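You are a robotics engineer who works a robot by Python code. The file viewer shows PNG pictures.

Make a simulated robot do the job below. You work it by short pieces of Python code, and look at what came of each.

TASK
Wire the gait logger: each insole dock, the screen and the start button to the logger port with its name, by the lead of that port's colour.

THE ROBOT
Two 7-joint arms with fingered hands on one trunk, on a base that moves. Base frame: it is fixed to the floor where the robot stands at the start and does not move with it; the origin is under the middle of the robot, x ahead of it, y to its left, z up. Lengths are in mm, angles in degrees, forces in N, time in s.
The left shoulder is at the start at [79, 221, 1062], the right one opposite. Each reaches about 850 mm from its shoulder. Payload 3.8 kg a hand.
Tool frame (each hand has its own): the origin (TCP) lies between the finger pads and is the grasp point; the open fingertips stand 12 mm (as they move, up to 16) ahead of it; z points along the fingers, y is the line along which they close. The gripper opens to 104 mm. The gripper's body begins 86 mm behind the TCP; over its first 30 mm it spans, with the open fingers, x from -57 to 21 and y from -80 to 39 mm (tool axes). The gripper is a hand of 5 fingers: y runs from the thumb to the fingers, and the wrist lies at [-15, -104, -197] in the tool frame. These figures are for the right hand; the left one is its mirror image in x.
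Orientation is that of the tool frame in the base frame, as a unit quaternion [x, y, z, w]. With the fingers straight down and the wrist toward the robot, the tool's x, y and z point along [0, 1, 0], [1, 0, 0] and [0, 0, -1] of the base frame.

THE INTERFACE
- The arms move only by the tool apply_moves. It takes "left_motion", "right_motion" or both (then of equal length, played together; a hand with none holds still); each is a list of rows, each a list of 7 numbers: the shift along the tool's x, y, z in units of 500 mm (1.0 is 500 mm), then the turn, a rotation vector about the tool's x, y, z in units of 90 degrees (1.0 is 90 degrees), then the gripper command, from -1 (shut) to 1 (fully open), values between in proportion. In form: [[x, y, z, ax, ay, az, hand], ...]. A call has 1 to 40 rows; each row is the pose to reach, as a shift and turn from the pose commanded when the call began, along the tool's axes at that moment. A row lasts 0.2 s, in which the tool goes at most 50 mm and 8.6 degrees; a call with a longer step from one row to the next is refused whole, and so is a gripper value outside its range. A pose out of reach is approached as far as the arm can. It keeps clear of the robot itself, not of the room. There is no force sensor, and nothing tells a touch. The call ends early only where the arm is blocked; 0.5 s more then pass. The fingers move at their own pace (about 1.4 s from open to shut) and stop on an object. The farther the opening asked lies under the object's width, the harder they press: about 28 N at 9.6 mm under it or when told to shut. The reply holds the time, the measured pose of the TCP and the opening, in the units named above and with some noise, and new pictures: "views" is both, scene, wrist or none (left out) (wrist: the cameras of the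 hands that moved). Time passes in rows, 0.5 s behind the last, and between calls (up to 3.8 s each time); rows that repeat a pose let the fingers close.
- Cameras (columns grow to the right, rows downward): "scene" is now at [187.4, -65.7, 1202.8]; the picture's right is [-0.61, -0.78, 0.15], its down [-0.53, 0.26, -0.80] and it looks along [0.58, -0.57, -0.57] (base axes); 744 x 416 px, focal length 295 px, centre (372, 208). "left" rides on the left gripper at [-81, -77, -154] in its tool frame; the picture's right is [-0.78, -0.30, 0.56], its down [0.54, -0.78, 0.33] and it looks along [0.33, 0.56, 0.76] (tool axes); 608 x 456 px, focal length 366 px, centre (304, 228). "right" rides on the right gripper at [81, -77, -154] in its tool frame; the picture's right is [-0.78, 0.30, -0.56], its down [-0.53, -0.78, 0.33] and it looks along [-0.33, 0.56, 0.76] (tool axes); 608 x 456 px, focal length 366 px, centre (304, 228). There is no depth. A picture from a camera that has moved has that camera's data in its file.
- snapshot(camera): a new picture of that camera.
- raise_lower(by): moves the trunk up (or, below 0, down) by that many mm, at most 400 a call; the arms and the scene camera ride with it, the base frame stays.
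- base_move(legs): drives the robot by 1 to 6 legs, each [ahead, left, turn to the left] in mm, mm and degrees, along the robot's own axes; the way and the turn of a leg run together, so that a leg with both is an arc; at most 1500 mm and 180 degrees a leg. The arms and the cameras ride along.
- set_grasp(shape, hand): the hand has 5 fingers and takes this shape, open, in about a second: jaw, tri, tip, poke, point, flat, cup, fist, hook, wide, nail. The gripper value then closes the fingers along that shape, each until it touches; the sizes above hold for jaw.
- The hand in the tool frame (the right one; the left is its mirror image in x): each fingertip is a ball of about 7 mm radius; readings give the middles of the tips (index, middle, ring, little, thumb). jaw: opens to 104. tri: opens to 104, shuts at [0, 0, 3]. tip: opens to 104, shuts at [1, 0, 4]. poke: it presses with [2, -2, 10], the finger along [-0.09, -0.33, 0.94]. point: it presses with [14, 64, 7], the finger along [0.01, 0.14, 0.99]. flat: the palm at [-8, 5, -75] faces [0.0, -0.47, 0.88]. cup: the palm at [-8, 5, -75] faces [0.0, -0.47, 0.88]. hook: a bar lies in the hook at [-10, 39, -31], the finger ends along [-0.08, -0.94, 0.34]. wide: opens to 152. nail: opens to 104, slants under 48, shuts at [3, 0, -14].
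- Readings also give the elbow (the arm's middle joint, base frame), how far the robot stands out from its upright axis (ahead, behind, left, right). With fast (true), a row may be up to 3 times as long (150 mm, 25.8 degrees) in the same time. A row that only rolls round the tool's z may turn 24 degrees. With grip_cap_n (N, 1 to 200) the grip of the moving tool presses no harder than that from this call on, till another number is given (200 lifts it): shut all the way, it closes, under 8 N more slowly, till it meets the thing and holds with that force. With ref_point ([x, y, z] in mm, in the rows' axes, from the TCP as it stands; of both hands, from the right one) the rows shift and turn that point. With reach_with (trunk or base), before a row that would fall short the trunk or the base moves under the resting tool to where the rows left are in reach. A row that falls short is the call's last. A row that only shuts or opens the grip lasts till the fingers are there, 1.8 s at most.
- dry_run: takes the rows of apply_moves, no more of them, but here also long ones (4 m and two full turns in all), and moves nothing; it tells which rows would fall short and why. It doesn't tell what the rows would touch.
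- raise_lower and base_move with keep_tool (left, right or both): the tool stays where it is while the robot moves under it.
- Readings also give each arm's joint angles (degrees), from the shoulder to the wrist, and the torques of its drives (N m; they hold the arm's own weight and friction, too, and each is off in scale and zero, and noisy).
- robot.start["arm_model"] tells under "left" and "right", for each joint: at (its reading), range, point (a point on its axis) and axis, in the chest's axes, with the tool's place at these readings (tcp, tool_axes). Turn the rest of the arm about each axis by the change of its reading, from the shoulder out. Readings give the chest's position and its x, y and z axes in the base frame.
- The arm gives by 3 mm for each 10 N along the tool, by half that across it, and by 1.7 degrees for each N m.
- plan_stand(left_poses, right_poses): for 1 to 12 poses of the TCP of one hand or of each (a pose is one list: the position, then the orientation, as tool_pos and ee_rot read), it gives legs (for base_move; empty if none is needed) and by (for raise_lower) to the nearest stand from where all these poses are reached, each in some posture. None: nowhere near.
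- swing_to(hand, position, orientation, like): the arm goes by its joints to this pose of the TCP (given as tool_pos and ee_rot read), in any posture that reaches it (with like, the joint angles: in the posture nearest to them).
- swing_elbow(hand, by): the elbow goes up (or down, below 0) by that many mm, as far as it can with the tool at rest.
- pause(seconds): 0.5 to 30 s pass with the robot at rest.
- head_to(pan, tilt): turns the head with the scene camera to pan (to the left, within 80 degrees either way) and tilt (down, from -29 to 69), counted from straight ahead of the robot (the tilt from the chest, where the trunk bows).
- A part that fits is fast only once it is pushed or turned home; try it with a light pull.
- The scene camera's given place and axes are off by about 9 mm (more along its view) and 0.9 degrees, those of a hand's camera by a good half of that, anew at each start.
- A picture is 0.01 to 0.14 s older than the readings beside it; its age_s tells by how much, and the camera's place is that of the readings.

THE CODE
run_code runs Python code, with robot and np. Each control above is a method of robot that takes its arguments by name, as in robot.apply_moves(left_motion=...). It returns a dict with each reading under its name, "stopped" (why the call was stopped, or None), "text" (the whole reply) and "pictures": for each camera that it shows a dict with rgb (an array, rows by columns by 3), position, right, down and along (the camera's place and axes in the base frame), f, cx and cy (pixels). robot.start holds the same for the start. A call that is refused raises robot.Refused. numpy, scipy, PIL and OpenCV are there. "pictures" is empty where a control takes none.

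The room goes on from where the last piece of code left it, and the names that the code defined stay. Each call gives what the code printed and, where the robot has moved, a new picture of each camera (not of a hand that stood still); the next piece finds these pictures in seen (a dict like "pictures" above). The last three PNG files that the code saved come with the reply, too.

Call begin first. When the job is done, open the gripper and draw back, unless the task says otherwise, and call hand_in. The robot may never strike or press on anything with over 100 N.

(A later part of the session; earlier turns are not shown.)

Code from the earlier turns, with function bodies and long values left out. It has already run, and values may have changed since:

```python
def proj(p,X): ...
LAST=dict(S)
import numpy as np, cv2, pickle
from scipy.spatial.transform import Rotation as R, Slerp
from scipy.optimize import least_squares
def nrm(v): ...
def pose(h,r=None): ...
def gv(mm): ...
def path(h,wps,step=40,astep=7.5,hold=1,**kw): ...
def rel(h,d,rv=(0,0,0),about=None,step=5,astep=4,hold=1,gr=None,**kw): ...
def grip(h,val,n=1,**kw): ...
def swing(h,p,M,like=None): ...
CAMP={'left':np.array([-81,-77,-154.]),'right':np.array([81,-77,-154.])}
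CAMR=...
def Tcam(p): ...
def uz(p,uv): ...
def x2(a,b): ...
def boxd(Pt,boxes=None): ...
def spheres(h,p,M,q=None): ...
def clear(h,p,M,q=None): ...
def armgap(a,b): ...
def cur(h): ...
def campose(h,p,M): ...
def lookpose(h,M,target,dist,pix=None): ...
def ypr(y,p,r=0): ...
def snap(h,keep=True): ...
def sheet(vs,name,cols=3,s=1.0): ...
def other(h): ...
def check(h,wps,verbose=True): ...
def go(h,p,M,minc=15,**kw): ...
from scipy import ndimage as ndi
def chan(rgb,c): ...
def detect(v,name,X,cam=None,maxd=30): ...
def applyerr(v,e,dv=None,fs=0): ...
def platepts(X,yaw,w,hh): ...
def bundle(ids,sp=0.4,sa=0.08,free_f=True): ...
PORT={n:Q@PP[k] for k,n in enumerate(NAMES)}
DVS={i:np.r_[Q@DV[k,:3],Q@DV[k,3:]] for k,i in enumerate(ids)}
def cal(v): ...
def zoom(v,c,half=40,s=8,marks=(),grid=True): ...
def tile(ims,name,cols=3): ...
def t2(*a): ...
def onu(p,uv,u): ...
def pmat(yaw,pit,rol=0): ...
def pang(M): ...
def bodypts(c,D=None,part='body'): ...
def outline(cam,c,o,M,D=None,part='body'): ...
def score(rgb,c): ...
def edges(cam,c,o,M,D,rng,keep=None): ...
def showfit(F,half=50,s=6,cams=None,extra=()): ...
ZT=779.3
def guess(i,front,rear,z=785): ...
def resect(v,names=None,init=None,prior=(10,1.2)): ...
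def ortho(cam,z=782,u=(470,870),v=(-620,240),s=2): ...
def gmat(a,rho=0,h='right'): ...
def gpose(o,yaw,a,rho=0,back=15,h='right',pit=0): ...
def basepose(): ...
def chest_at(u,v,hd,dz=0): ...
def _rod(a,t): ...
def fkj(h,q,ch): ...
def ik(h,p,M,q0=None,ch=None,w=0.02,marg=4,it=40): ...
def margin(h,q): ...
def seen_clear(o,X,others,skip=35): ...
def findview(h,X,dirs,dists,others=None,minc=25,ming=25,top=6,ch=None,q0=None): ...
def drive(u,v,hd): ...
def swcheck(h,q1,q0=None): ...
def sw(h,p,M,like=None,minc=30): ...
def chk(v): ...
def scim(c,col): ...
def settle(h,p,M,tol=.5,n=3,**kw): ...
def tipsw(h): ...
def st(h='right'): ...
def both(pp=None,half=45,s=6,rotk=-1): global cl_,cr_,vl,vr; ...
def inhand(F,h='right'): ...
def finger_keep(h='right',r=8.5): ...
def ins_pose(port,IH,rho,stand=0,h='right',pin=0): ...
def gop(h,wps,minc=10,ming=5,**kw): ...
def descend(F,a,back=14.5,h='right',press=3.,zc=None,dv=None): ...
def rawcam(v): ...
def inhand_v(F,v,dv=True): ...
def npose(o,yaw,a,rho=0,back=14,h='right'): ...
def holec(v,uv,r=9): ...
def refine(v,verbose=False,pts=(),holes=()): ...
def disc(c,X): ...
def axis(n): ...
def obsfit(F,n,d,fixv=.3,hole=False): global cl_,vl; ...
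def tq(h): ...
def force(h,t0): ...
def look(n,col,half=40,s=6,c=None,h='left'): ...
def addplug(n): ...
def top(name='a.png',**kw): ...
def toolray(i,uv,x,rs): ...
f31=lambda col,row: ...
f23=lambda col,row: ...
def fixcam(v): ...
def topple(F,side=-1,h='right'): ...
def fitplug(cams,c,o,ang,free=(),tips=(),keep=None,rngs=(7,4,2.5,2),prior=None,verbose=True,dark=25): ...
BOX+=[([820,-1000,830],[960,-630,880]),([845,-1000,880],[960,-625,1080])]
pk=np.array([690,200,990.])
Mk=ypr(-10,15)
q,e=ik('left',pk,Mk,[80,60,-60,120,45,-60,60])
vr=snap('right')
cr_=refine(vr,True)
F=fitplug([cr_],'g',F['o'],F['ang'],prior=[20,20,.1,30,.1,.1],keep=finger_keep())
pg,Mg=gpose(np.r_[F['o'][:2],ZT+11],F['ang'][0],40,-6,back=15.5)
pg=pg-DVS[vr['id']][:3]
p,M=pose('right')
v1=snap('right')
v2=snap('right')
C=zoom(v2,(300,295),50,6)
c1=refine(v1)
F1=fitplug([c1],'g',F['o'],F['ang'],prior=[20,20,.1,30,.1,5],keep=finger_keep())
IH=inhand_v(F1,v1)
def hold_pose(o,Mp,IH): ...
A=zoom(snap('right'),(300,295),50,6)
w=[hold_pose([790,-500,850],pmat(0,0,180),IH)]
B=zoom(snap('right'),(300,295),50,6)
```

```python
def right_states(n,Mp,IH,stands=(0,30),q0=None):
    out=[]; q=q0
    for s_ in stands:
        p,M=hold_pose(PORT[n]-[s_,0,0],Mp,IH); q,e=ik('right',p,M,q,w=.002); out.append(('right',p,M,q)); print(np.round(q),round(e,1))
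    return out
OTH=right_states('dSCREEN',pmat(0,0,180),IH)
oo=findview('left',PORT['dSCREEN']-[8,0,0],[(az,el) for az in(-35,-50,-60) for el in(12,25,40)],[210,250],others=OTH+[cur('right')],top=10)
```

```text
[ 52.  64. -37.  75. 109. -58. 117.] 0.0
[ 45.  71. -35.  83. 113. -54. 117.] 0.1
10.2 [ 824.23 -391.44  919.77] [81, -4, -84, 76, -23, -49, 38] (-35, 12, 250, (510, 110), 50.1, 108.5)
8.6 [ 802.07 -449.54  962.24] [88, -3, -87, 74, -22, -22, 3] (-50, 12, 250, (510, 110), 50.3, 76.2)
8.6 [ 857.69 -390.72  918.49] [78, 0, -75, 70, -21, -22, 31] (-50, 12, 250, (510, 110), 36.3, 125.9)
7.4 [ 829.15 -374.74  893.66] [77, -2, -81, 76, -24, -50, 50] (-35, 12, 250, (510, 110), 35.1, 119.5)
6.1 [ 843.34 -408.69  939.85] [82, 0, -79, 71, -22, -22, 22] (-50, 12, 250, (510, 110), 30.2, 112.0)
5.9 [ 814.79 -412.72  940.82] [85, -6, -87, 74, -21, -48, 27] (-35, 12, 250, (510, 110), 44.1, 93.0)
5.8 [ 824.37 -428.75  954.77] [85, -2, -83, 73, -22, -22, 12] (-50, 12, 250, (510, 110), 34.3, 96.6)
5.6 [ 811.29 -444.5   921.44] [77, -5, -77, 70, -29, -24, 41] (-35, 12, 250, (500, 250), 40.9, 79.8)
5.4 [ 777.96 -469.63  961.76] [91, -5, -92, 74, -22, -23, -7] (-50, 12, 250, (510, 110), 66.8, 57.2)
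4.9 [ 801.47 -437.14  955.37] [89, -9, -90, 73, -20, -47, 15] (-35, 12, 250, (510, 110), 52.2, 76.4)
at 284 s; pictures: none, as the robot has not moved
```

```python
_,pl,Ml,ql,_=oo[0]
gop('left',[(np.array([730,-150,980.]),ypr(-25,30)),(pl+[-50,0,20],Ml),(pl,Ml)],minc=25,step=30); print(LAST['left_joint angles'])
w=[hold_pose(PORT['dSCREEN']-[24,0,-6],pmat(0,0,180),IH)]
gop('right',w,step=8,astep=5,minc=-5); st()
vl,vr=snap('left'),snap('right'); cl_,cr_=refine(vl,True),refine(vr,True)
p,M=pose('right'); F=fitplug([cl_,cr_],'g',p+M@IH[0],[0,0,180],keep=finger_keep()); print(F['tip']-PORT['dSCREEN'])
tile(showfit(F,50,8,extra=[axis('dSCREEN')]),'a.png',2)
```

```text
check left clear (50.1, 0) gap 108.5 ikerr 0.0 [88, -4, -91, 76, -20, -51, 45]
OFF left [ 820.82 -391.02  919.4 ] err [-3.41  0.42 -0.37] 0.3

[88.7, -3.3, -92.4, 76.3, -19.4, -52.3, 46.6]
check right clear (13.7, 4) gap 117.2 ikerr 0.0 [49, 71, -39, 82, 114, -54, 118]
[ 805.68 -521.1   830.8 ] tips [ 809.27 -519.89  820.64  809.12 -519.1   843.4 ] tq [15.57, 10.9, 5.01, 1.91, 0.34, 0.77, -0.05] op 6.2
view 102 left [] 0 [0. 0. 0. 0. 0. 0.]
view 103 right ['dRIGHT'] 0 [ 0.75  0.14  0.29 -0.01  0.   -0.02]
fit g o [ 826.37 -518.92  829.66] ang [ -6.95   1.06 173.46] n [61, 47] med 0.2 sd [0.1  0.18 0.12 0.69 0.59 0.95]
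[-12.7   -3.81   5.73]
at 291 s; pictures: scene, right, left, a.png
```

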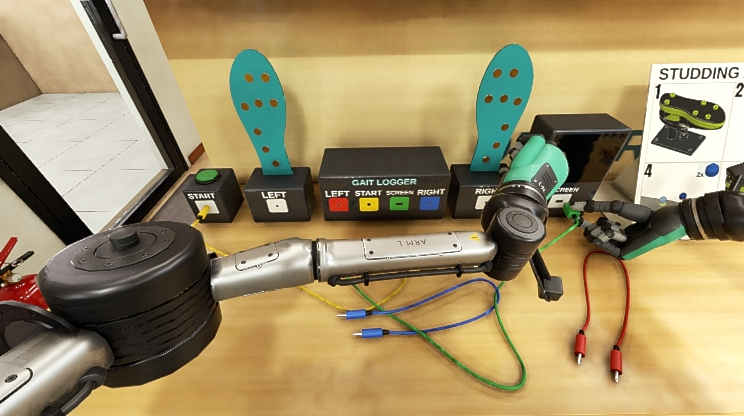

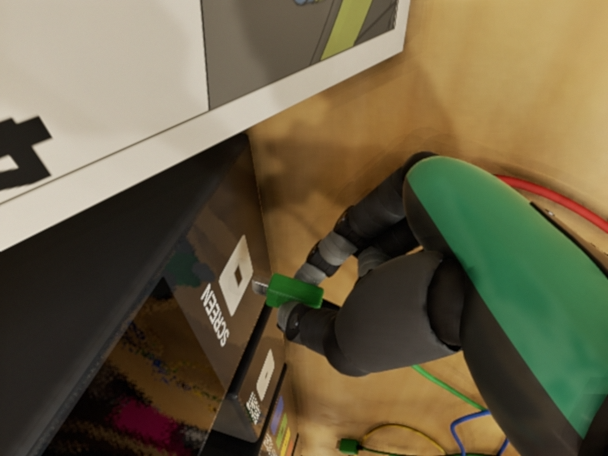

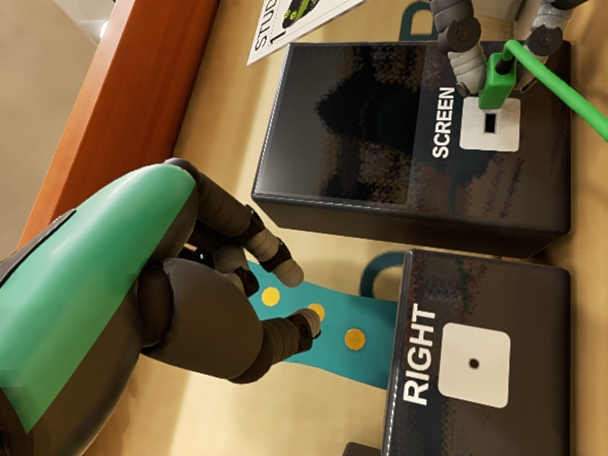

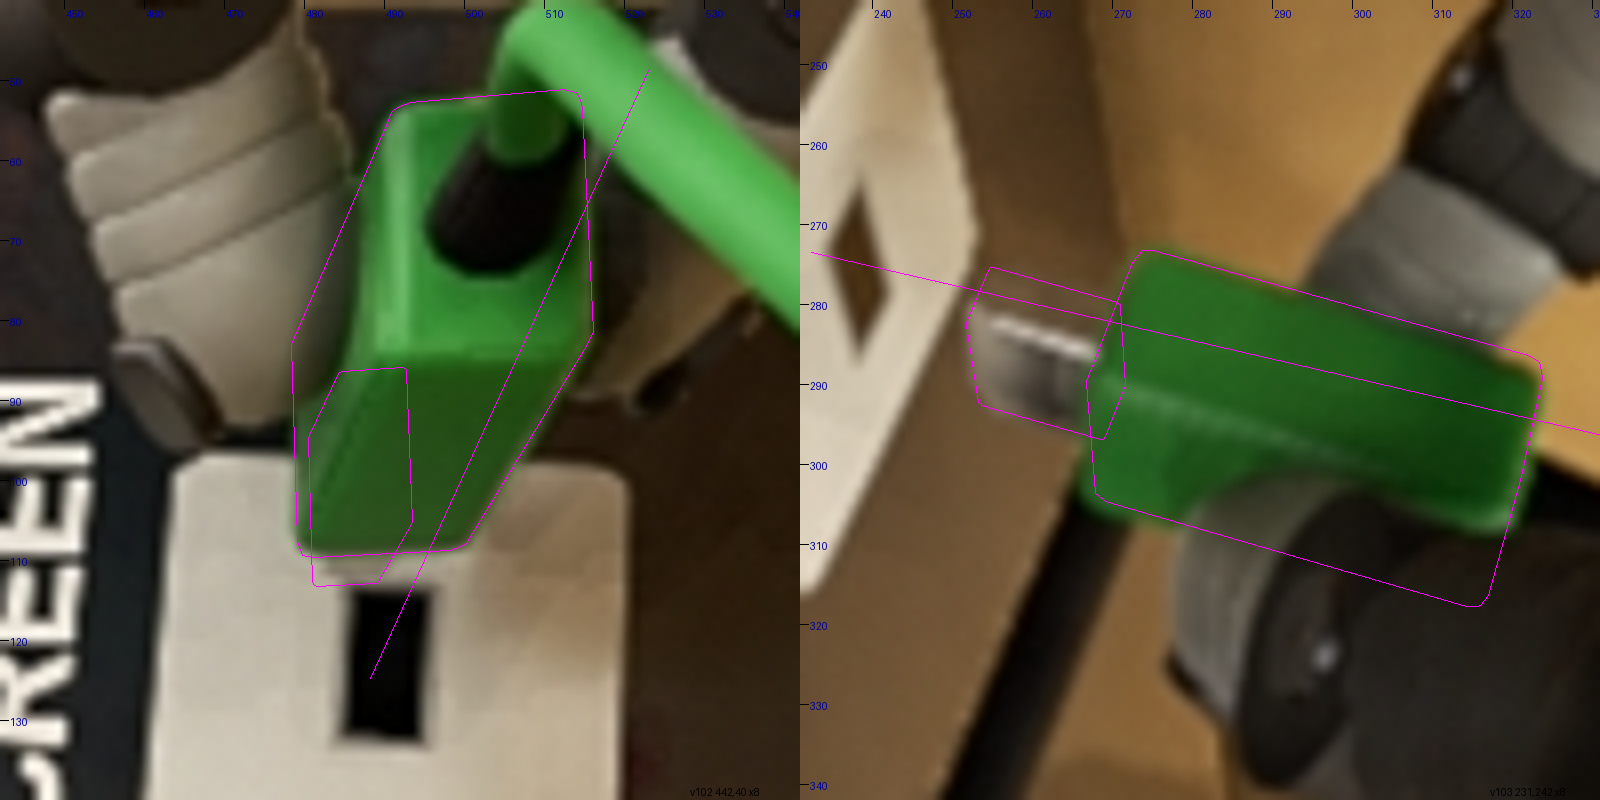

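```python
def holec(v,uv,r=9):
    x0,y0=int(uv[0])-r,int(uv[1])-r; a=v['rgb'][y0:y0+2*r+1,x0:x0+2*r+1].astype(float).max(2); cc=a[r-3:r+4,r-3:r+4]
    lo=cc.min(); iy,ix=np.unravel_index(cc.argmin(),cc.shape); hi=np.percentile(a,75); m=a<(lo+hi)/2; lab,n=ndi.label(m); k=lab[r-3+iy,r-3+ix]
    mm=ndi.binary_dilation(lab==k,iterations=1); w=np.clip((lo+.75*(hi-lo)-a)/(.5*(hi-lo)),0,1)*mm; cy,cx=ndi.center_of_mass(w); return np.array([x0+cx+.5,y0+cy+.5])
def hpts(v,names):
    c=rawcam(v); out=[]
    for n in names:
        uv=proj(c,PORT[n]); hc=holec(v,uv,16 if n in('grn','dSCREEN') else 9); print(n,hc,hc-uv); out.append((PORT[n],hc))
    return out
cl_=refine(vl,True,pts=hpts(vl,['dSCREEN','dRIGHT'])); cr_=refine(vr,True,pts=hpts(vr,['dSCREEN']))
F=fitplug([cl_,cr_],'g',F['o'],F['ang'],keep=finger_keep(r=8),rngs=(4,3,2,1.5)); print(F['tip']-PORT['dSCREEN'])
tile(showfit(F,50,8,extra=[axis('dSCREEN')]),'a.png',2)
```

```text
dSCREEN [490.37 122.81] [0.82 0.69]
dRIGHT [474.17 363.69] [1.21 3.55]
view 102 left [] 2 [ 1.59 -1.63  0.3   0.04 -0.02  0.  ]
dSCREEN [238.31 275.56] [2.32 0.64]
view 103 right ['dRIGHT'] 1 [ 0.83 -1.09  0.62  0.   -0.    0.07]
fit g o [ 826.71 -519.84  829.82] ang [ -8.44  -0.09 175.36] n [58, 49] med 0.14 sd [0.09 0.17 0.12 0.63 0.56 0.85]
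[-12.39  -4.96   5.7 ]
at 291 s; pictures: a.png
```

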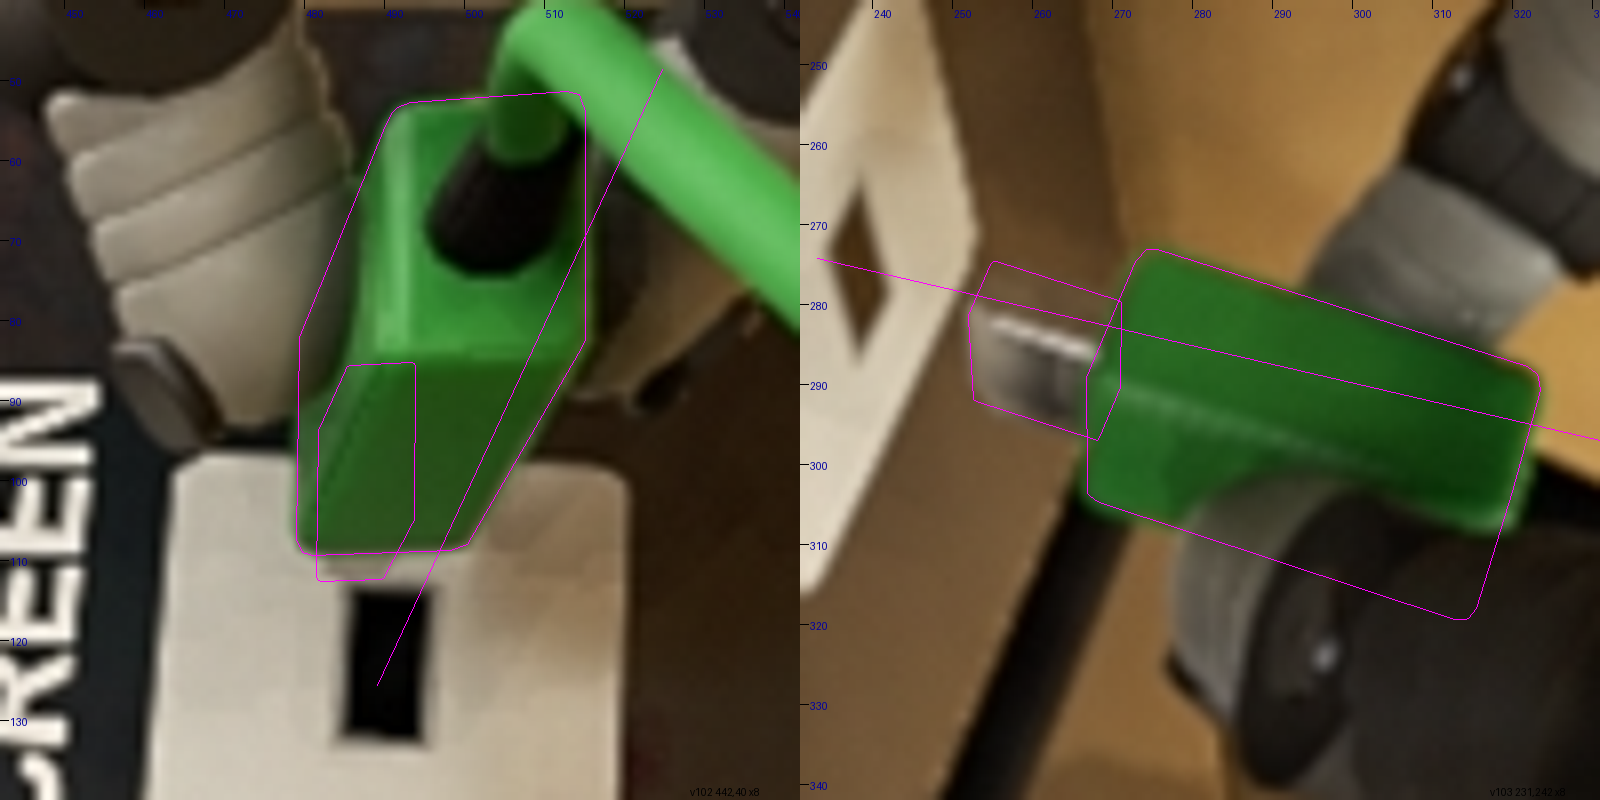

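```python
def correct(F,n,stand,roll=None,dz=0,gain=1.,h='right',rot_on=True):
    if F['c']=='g': Q=pmat(0,0,roll)@F['M'].T
    else: Q=R.align_vectors([[1,0,0]],[F['M'][:,0]])[0].as_matrix()
    rv=np.degrees(R.from_matrix(Q).as_rotvec())*gain*rot_on; d=PORT[n]+[-stand,0,dz]-F['tip']; print('corr',d,rv)
    rel(h,d,rv,about=F['tip'],step=3,astep=2)
    Q=R.from_rotvec(np.radians(rv)).as_matrix(); G=dict(F); G['M']=Q@F['M']; G['ang']=pang(G['M']); G['tip']=F['tip']+d; G['o']=G['tip']-G['M'][:,0]*F['D']['pin']
    if F['c']!='g': G['ang'][2]=0
    return G
def measure(F,n,hl=(),hr=(),name='a.png',**kw):
    global vl,vr,cl_,cr_
    vl,vr=snap('left'),snap('right'); cl_=refine(vl,True,pts=hpts(vl,hl)); cr_=refine(vr,True,pts=hpts(vr,hr))
    G=fitplug([cl_,cr_],F['c'],F['o'],F['ang'],keep=finger_keep(r=8),rngs=(5,3,2,1.5),**kw); print('tip rel',G['tip']-PORT[n])
    tile(showfit(G,50,8,extra=[axis(n)]),name,2); return G
t0=tq('right')
F=correct(F,'dSCREEN',12,180,gain=.92); st(); print(force('right',t0))
F=measure(F,'dSCREEN',['dSCREEN','dRIGHT'],['dSCREEN'])
```

```text
corr [ 0.39  4.96 -5.7 ] [ 4.25 -0.4   7.76]
[ 807.42 -518.79  825.1 ] tips [ 810.88 -516.35  815.12  810.45 -517.28  837.87] tq [15.34, 11.61, 4.73, 3.2, 0.57, 0.48, 0.01] op 6.6
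[-2.29  0.93  1.01]
dSCREEN [492.78 119.08] [ 3.41 -2.84]
dRIGHT [473.94 363.62] [1.18 3.49]
view 104 left [] 2 [ 5.13 -0.94 -0.18 -0.34 -0.02  0.05]
dSCREEN [234.52 276.31] [0.76 0.97]
view 105 right [] 1 [ 0.52 -0.28 -0.26 -0.    0.   -0.  ]
fit g o [ 828.3  -514.54  823.09] ang [ -2.71  -6.5  182.17] n [44, 47] med 0.23 sd [0.1  0.2  0.15 0.75 0.6  0.77]
tip rel [-10.77   1.23  -2.03]
at 292 s; pictures: scene, right, a.png
```

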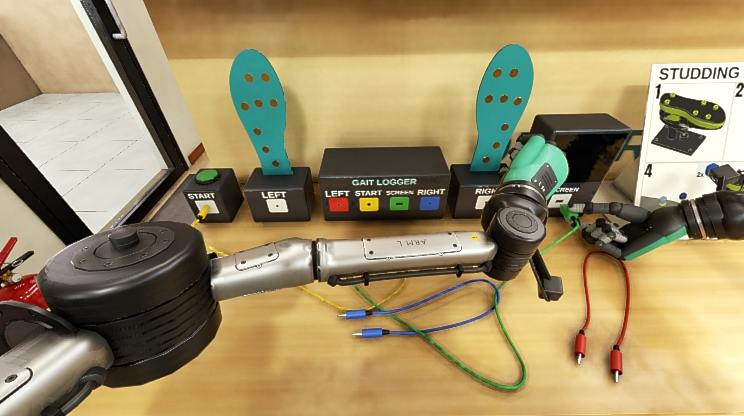

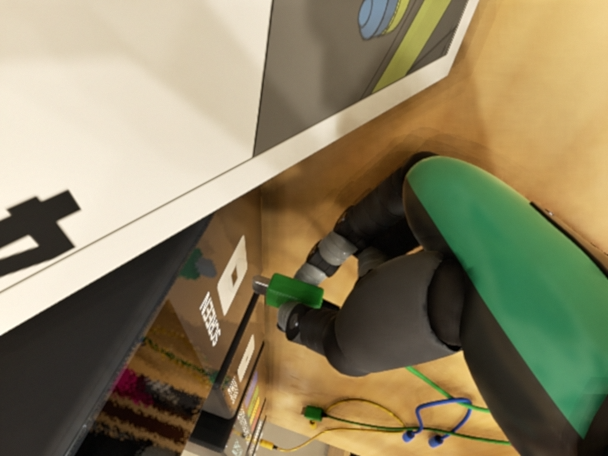

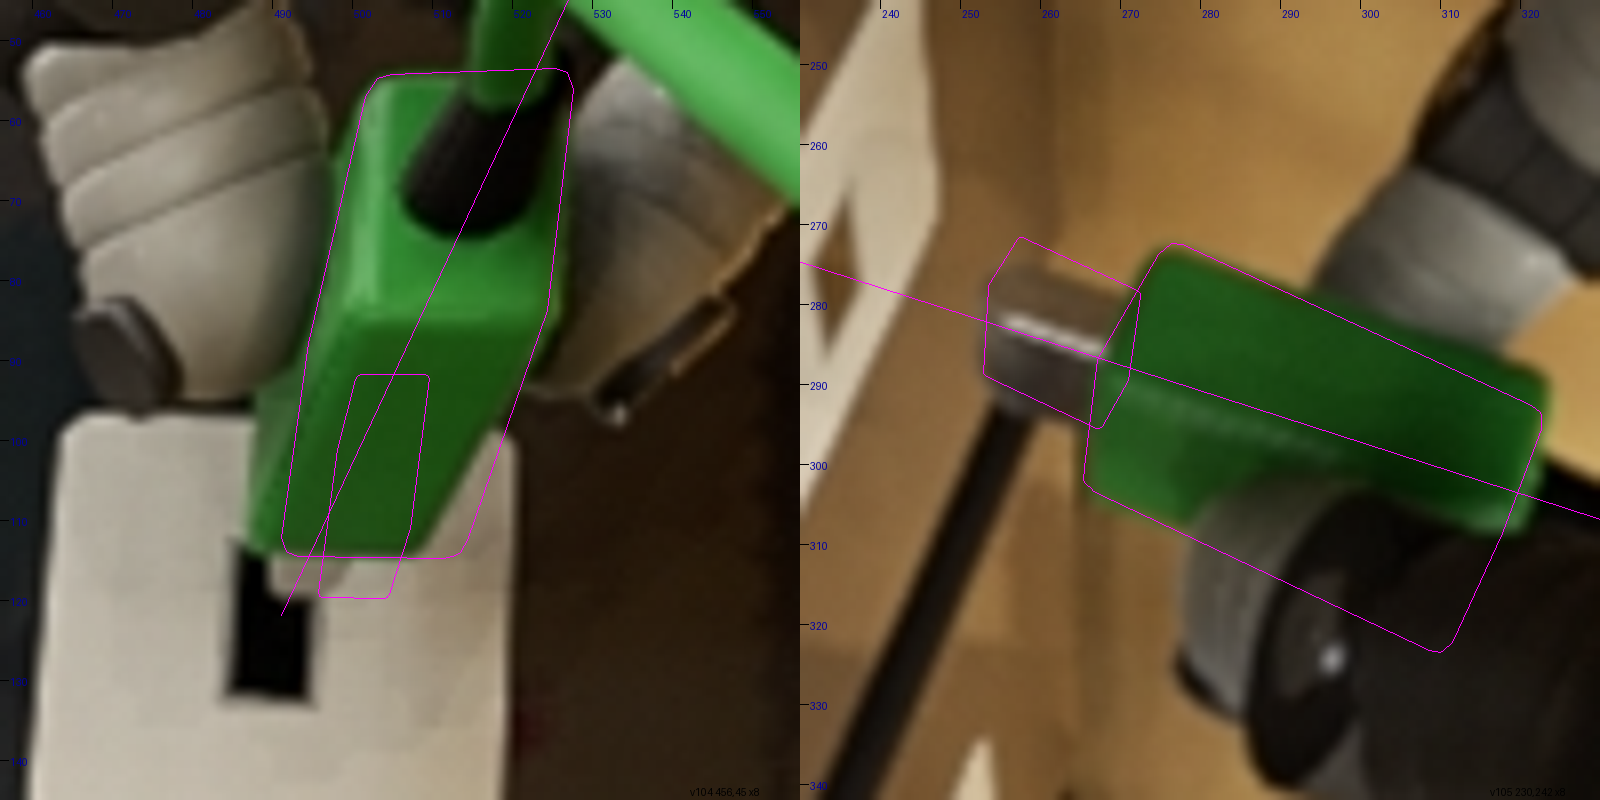

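```python
def carry(v,cprev,pts=()):
    c=dict(cprev); c['rgb']=v['rgb']; c['id']=v['id']
    if len(pts):
        f=lambda x:np.concatenate([x/.5]+[(proj(c|{'position':cprev['position']+x},X)-uv)/.15 for X,uv in pts])
        x=least_squares(f,np.zeros(3)).x; c['position']=cprev['position']+x; print('observer shift',x)
    return c
CL0=cal(102)
cl_=carry(vl,CL0,hpts(vl,['dRIGHT']))
F=fitplug([cl_,cr_],'g',PORT['dSCREEN']-[21,0,0],[-.7,0,179.6],keep=finger_keep(r=8),rngs=(5,3,2,1.5)); print('tip rel',F['tip']-PORT['dSCREEN'])
def slot(n): return PORT[n]+np.array([[0,6.6,2.7],[0,-6.6,2.7],[0,-6.6,-2.7],[0,6.6,-2.7],[0,6.6,2.7]])
tile(showfit(F,50,8,extra=[axis('dSCREEN'),slot('dSCREEN')]),'a.png',2)
p,M=pose('right'); print('cam',p+M@CAMP['right'])
```

```text
dRIGHT [473.94 363.62] [1.18 3.49]
observer shift [-0.01 -0.02 -0.07]
fit g o [ 827.92 -516.91  824.89] ang [ -1.89   0.55 179.09] n [66, 52] med 0.16 sd [0.1  0.19 0.11 0.76 0.51 0.81]
tip rel [-11.09  -1.01   0.87]
cam [ 794.5  -689.21  908.74]
at 292 s; pictures: a.png
```

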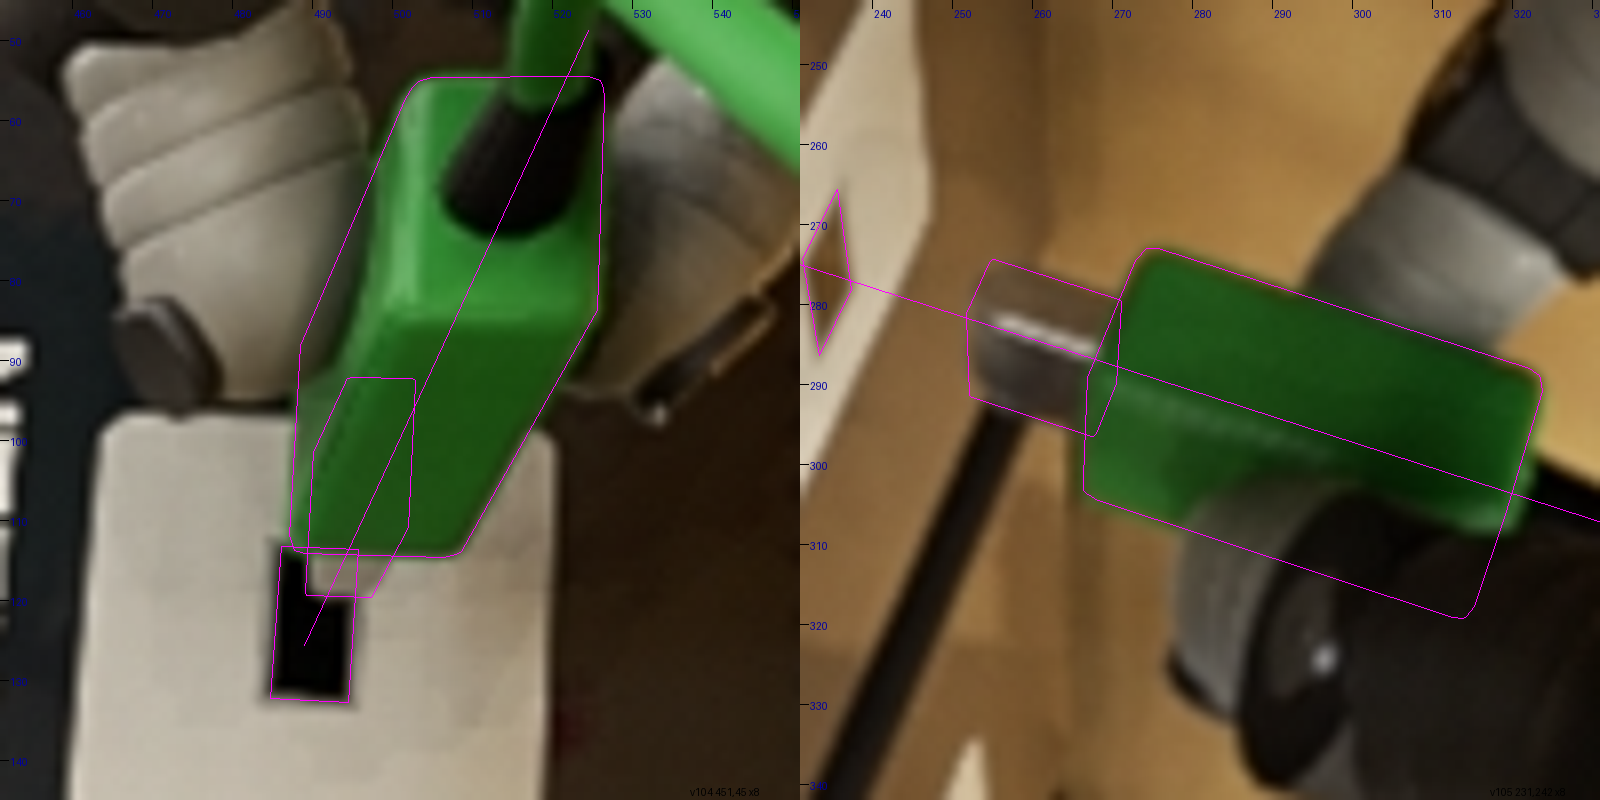

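```python
def measure(F,n,CL,hl=(),hr=(),name='a.png',**kw):
    global vl,vr,cl_,cr_
    vl,vr=snap('left'),snap('right'); cl_=carry(vl,CL,hpts(vl,hl)); cr_=refine(vr,True,pts=hpts(vr,hr))
    G=fitplug([cl_,cr_],F['c'],F['o'],F['ang'],keep=finger_keep(r=8),rngs=(4,3,2,1.5),**kw); print('tip rel',G['tip']-PORT[n])
    tile(showfit(G,50,8,extra=[axis(n)]+([slot(n)] if F['c']=='g' else [])),name,2); return G
F=correct(F,'dSCREEN',3.5,180,gain=.5); st(); print(force('right',t0))
F=measure(F,'dSCREEN',CL0,['dRIGHT'],['dSCREEN'])
```

```text
corr [ 7.59  1.01 -0.87] [0.46 0.27 0.95]
[ 814.24 -518.62  824.5 ] tips [ 817.56 -516.03  814.5   817.41 -517.21  837.25] tq [16.28, 11.11, 4.7, 3.16, 0.62, 0.48, -0.01] op 6.6
[-1.67  1.35  1.22]
dRIGHT [473.94 363.81] [1.22 3.61]
observer shift [-0.01 -0.11 -0.06]
dSCREEN [247.55 280.84] [4.23 1.65]
view 107 right [] 1 [ 2.32 -0.33 -0.01 -0.   -0.   -0.  ]
fit g o [ 835.7  -516.49  824.45] ang [ -1.76   0.54 178.95] n [61, 50] med 0.19 sd [0.11 0.21 0.12 0.78 0.59 0.77]
tip rel [-3.3  -0.57  0.44]
at 294 s; pictures: scene, right, a.png
```

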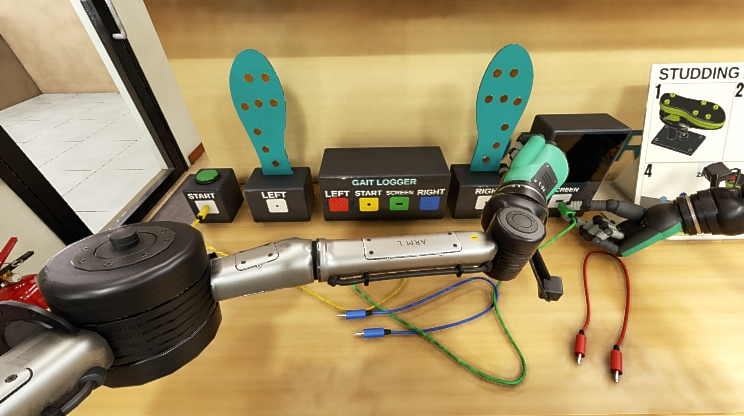

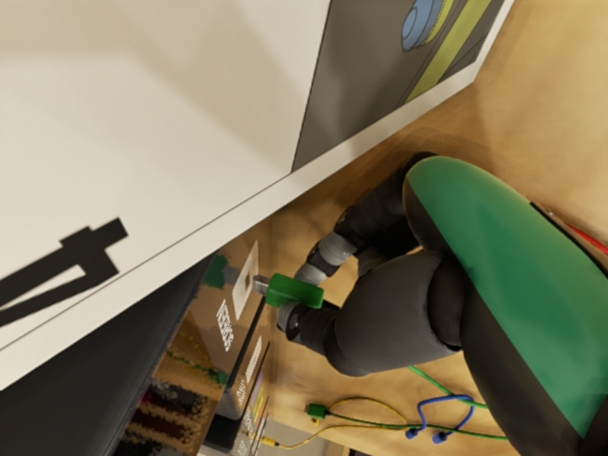

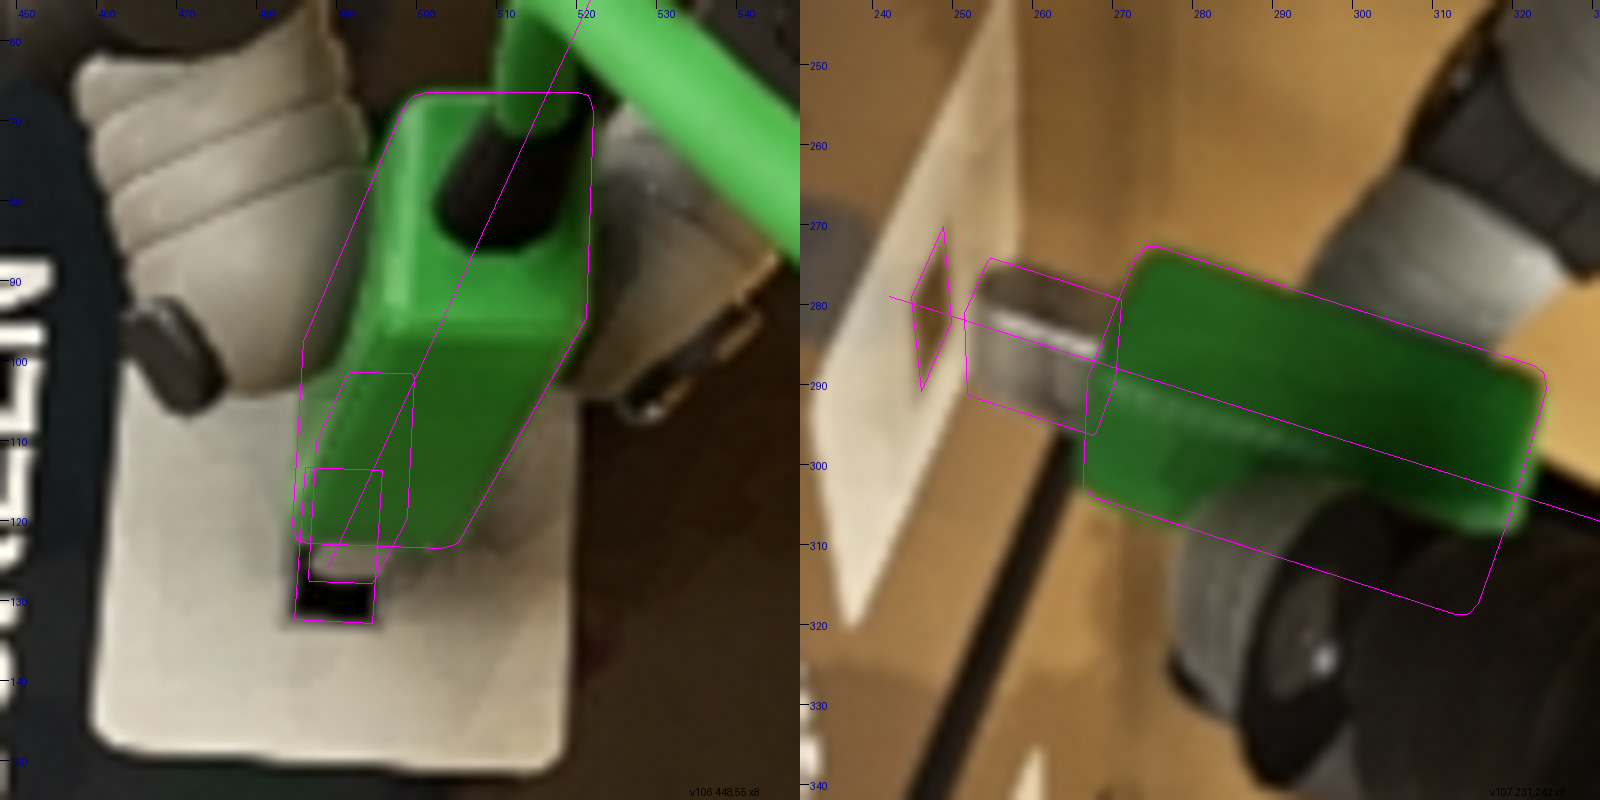

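```python
def push(n,col,steps,CL,first=(0,0),fmax=24,hl=()):
    ims=[];ims2=[]
    for k,dx in enumerate(steps):
        rel('right',[dx,*(first if k==0 else (0,0))],step=2); f=force('right',t0); print(dx,pose('right')[0],'F',f,LAST['right_opening'])
        v=snap('left'); ims.append(look(n,col,40,6,carry(v,CL,hpts(v,hl)))); ims2.append(zoom(snap('right'),(290,290),48,5))
        if f[0]>fmax: break
    tile(ims+ims2,'a.png',len(ims))
t0=tq('right')
push('dSCREEN','g',[4,3,3,3],CL0,first=(.5,-.35))
```

```text
4 [ 817.24 -518.09  825.  ] F [ 2.12  0.71 -0.22] 6.6
3 [ 820.56 -520.    823.7 ] F [5.23 0.12 0.01] 7.5
3 [ 822.76 -519.02  823.  ] F [ 8.8   1.27 -0.23] 5.7
3 [ 824.06 -521.21  821.9 ] F [13.56  1.56 -1.19] 5.6
at 298 s; pictures: scene, right, a.png
```

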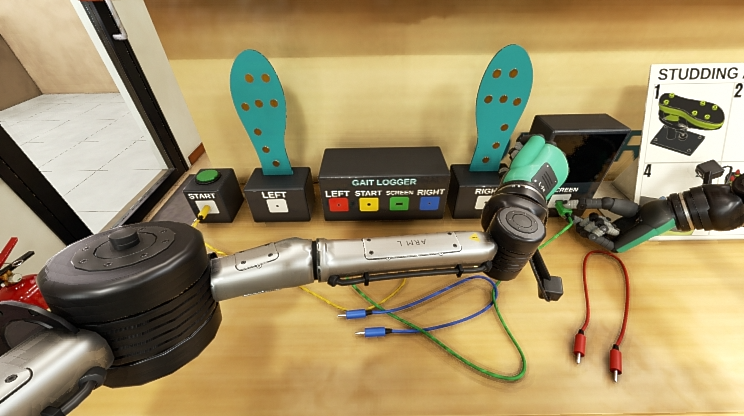

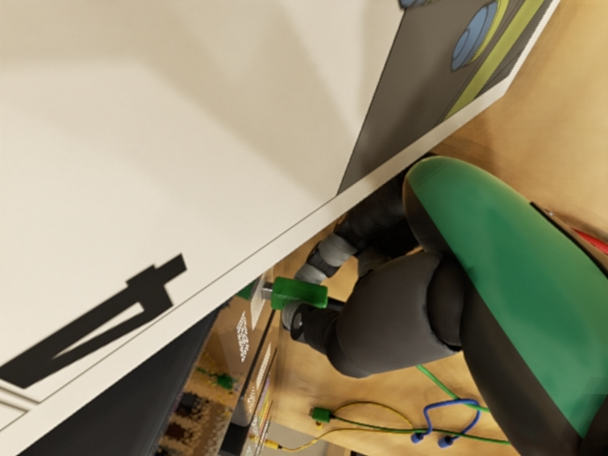

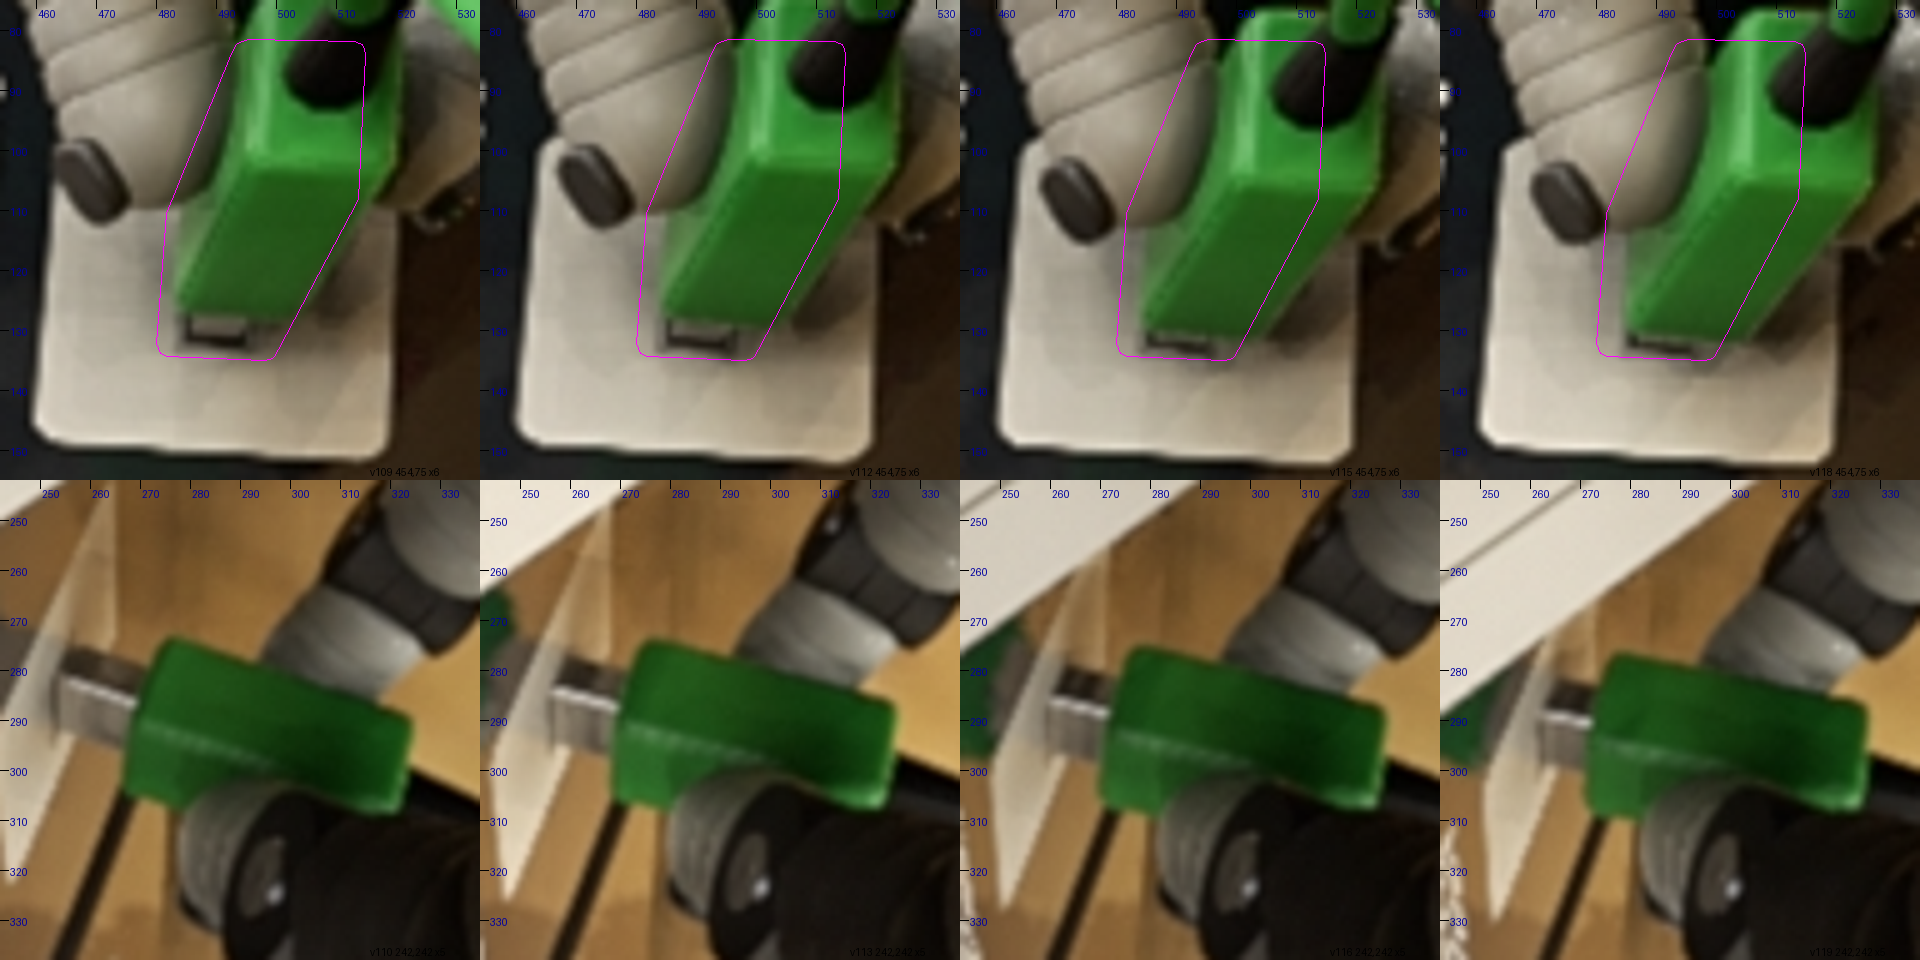

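```python
A_,B_,C_=np.array([809,-641,779.3]),np.array([777,-958,779.3]),np.array([935,-628,1043.5]); nS=nrm(np.cross(B_-A_,C_-A_)); p,M=pose('right'); cam=p+M@CAMP['right']; print(nS,cam,(cam-A_)@nS)
Cc=M@CAMR['right']; print('extent of a 40 mm cube toward the sign',20*np.abs(Cc.T@nS).sum(),'centre 18 behind lens:',(cam-18*Cc[:,2]-A_)@nS)
F['o']=PORT['dSCREEN']-[4.5,0,.5]; F['ang']=np.array([0,7,179.])
F=measure(F,'dSCREEN',CL0,['dRIGHT'],[])
```

```text
[-0.9   0.09  0.43] [ 814.35 -692.83  903.51] 43.26749794963134
extent of a 40 mm cube toward the sign 32.51610204637649 centre 18 behind lens: 48.06215601238141
dRIGHT [475.24 364.03] [-1.08  1.06]
observer shift [ 0.11 -0.09  0.51]
view 121 right [] 0 [0. 0. 0. 0. 0. 0.]
fit g o [ 841.67 -514.75  823.13] ang [ -0.24   6.7  182.11] n [48, 50] med 0.22 sd [0.11 0.23 0.15 0.92 0.61 1.07]
tip rel [2.61 1.41 0.07]
at 298 s; pictures: a.png
```

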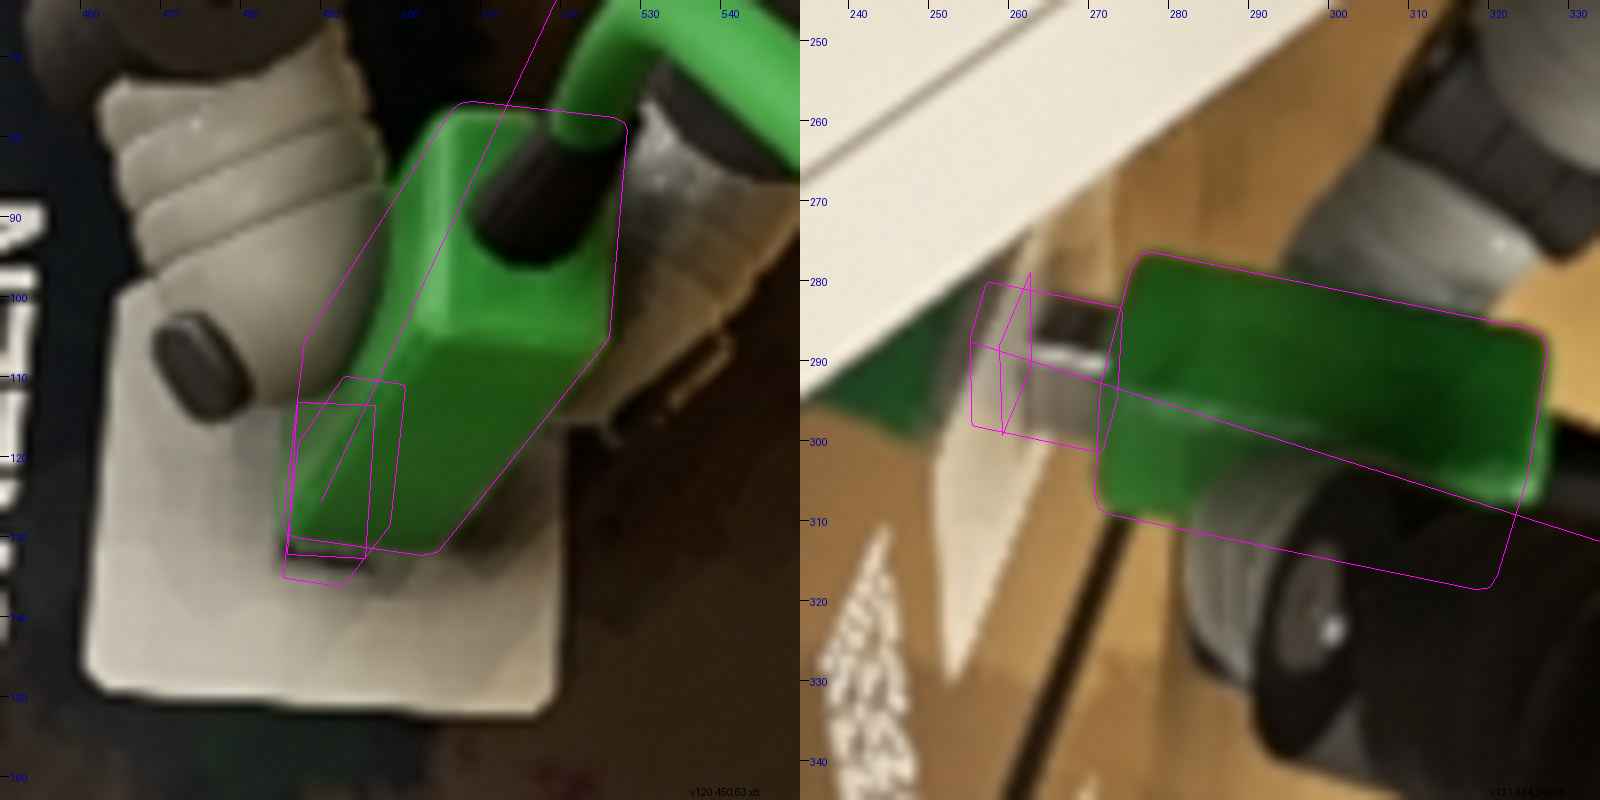

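```python
grip('right',-1,n=1,grip_cap_n=24)
ims=[];ims2=[]
for d in([0,0,2],[0,0,1.5],[2,0,.7]):
    rel('right',d,step=2); print(d,pose('right')[0],'F',force('right',t0),LAST['right_opening'])
    v=snap('left'); ims.append(look('dSCREEN','g',40,6,carry(v,CL0,hpts(v,['dRIGHT'])))); ims2.append(zoom(snap('right'),(290,290),48,5))
tile(ims+ims2,'a.png',len(ims))
```

```text
[0, 0, 2] [ 823.88 -519.79  824.3 ] F [12.97  1.   -0.49] 5.7
dRIGHT [475.33 363.96] [-1.24  1.06]
observer shift [ 0.11 -0.05  0.55]
[0, 0, 1.5] [ 823.59 -517.77  825.6 ] F [13.03  1.38  0.3 ] 5.8
dRIGHT [475.22 364.13] [-1.14  1.05]
observer shift [ 0.11 -0.14  0.51]
[2, 0, 0.7] [ 824.16 -519.37  825.4 ] F [16.99  1.05  0.38] 5.8
dRIGHT [475.61 364.34] [-1.14  1.06]
observer shift [ 0.14 -0.2   0.69]
at 300 s; pictures: scene, right, a.png
```

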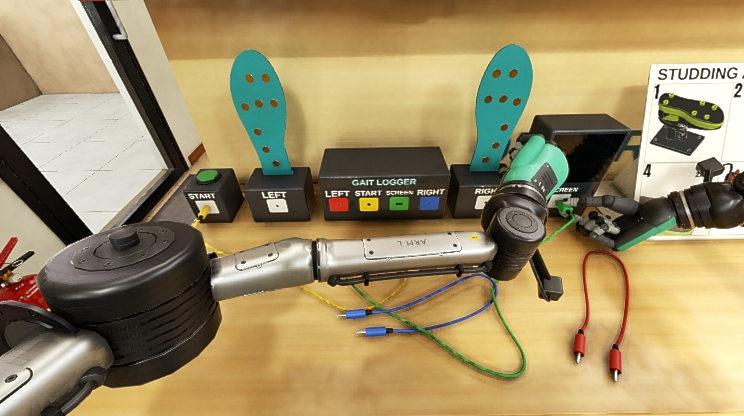

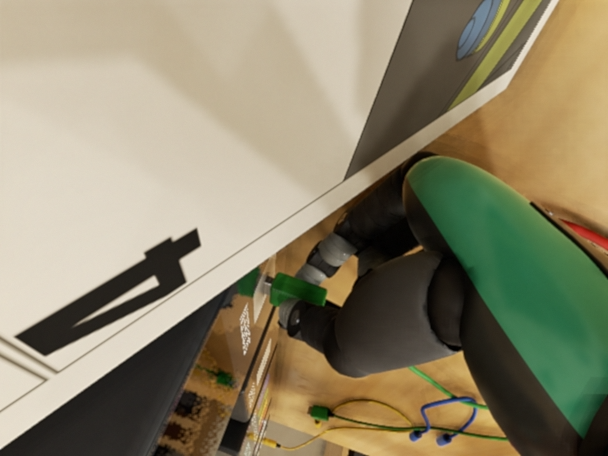

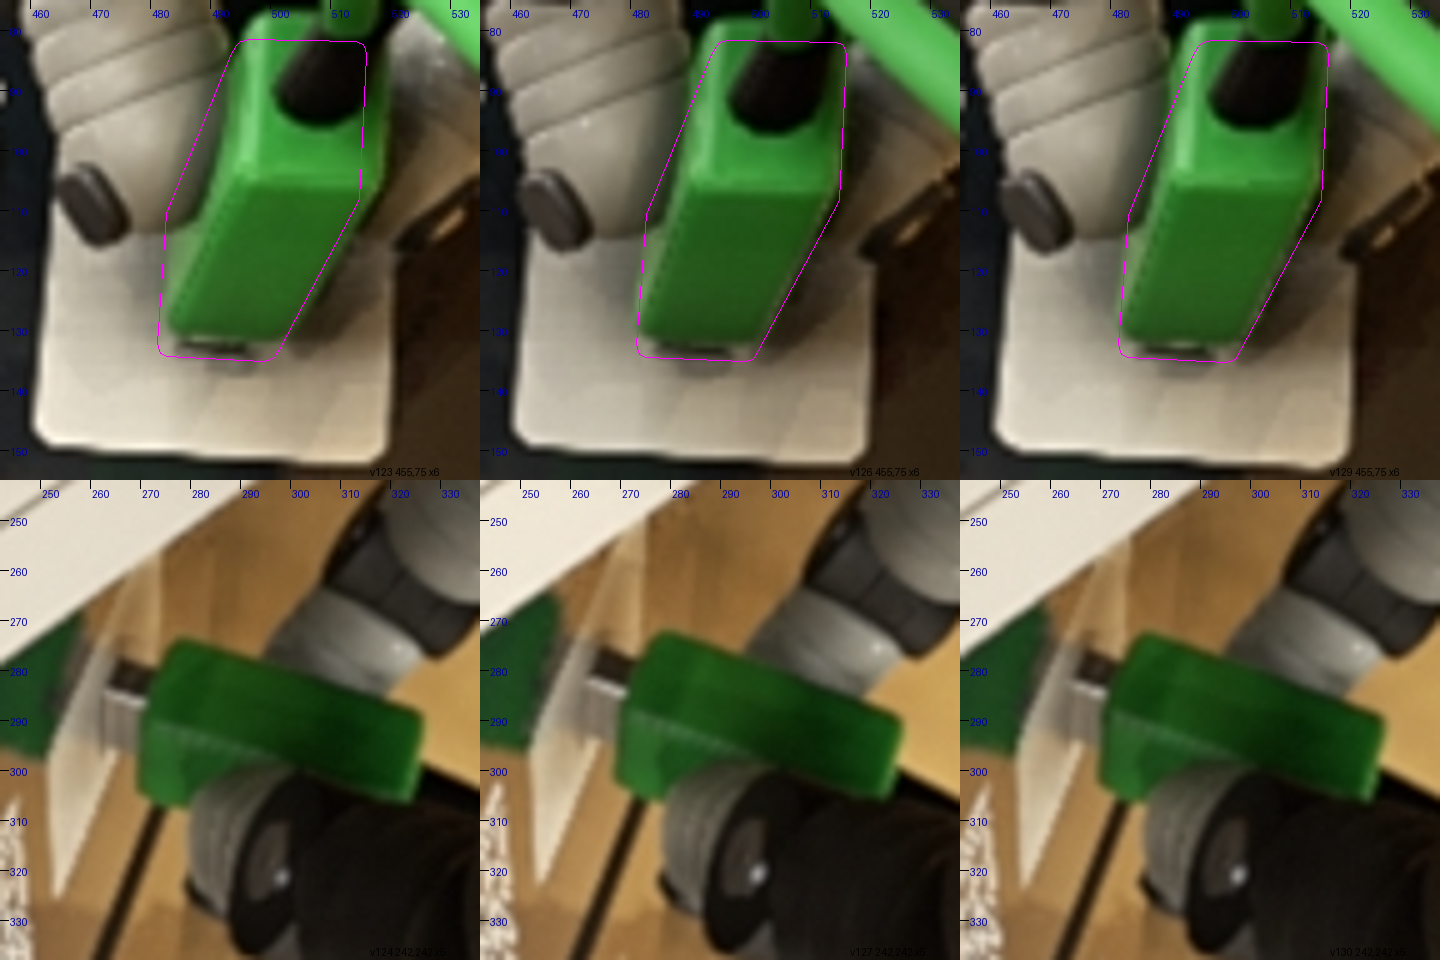

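```python
def push(n,col,steps,CL,fmax=26,hl=()):
    ims=[];ims2=[];fp=force('right',t0)[0]
    for d in steps:
        d=[d,0,0] if np.isscalar(d) else d
        rel('right',d,step=2); f=force('right',t0); print(d,pose('right')[0],'F',f,LAST['right_opening'])
        v=snap('left'); ims.append(look(n,col,40,6,carry(v,CL,hpts(v,hl)))); ims2.append(zoom(snap('right'),(295,290),48,5))
        if f[0]>fmax or (fp>7 and f[0]<fp-1): break
        fp=f[0]
    tile(ims+ims2,'a.png',len(ims))
push('dSCREEN','g',[[2,.2,.4],[2,.2,.4],[2,.2,.4]],CL0,hl=['dRIGHT'])
p,M=pose('right'); print((p+M@CAMP['right']-A_)@nS)
```

```text
[2, 0.2, 0.4] [ 825.62 -520.24  825.4 ] F [17.59  2.44  1.61] 5.8
dRIGHT [475.59 364.8 ] [1.19 2.19]
observer shift [ 0.15 -0.42  0.69]
[2, 0.2, 0.4] [ 827.9  -518.27  825.8 ] F [18.39  1.43  1.31] 5.8
dRIGHT [475.81 365.18] [1.48 2.22]
observer shift [ 0.17 -0.58  0.8 ]
[2, 0.2, 0.4] [ 828.05 -519.6   825.1 ] F [22.16  2.1   1.01] 5.5
dRIGHT [476.21 365.38] [0.39 1.02]
observer shift [ 0.21 -0.64  0.98]
39.911166859963046
at 302 s; pictures: scene, right, a.png
```

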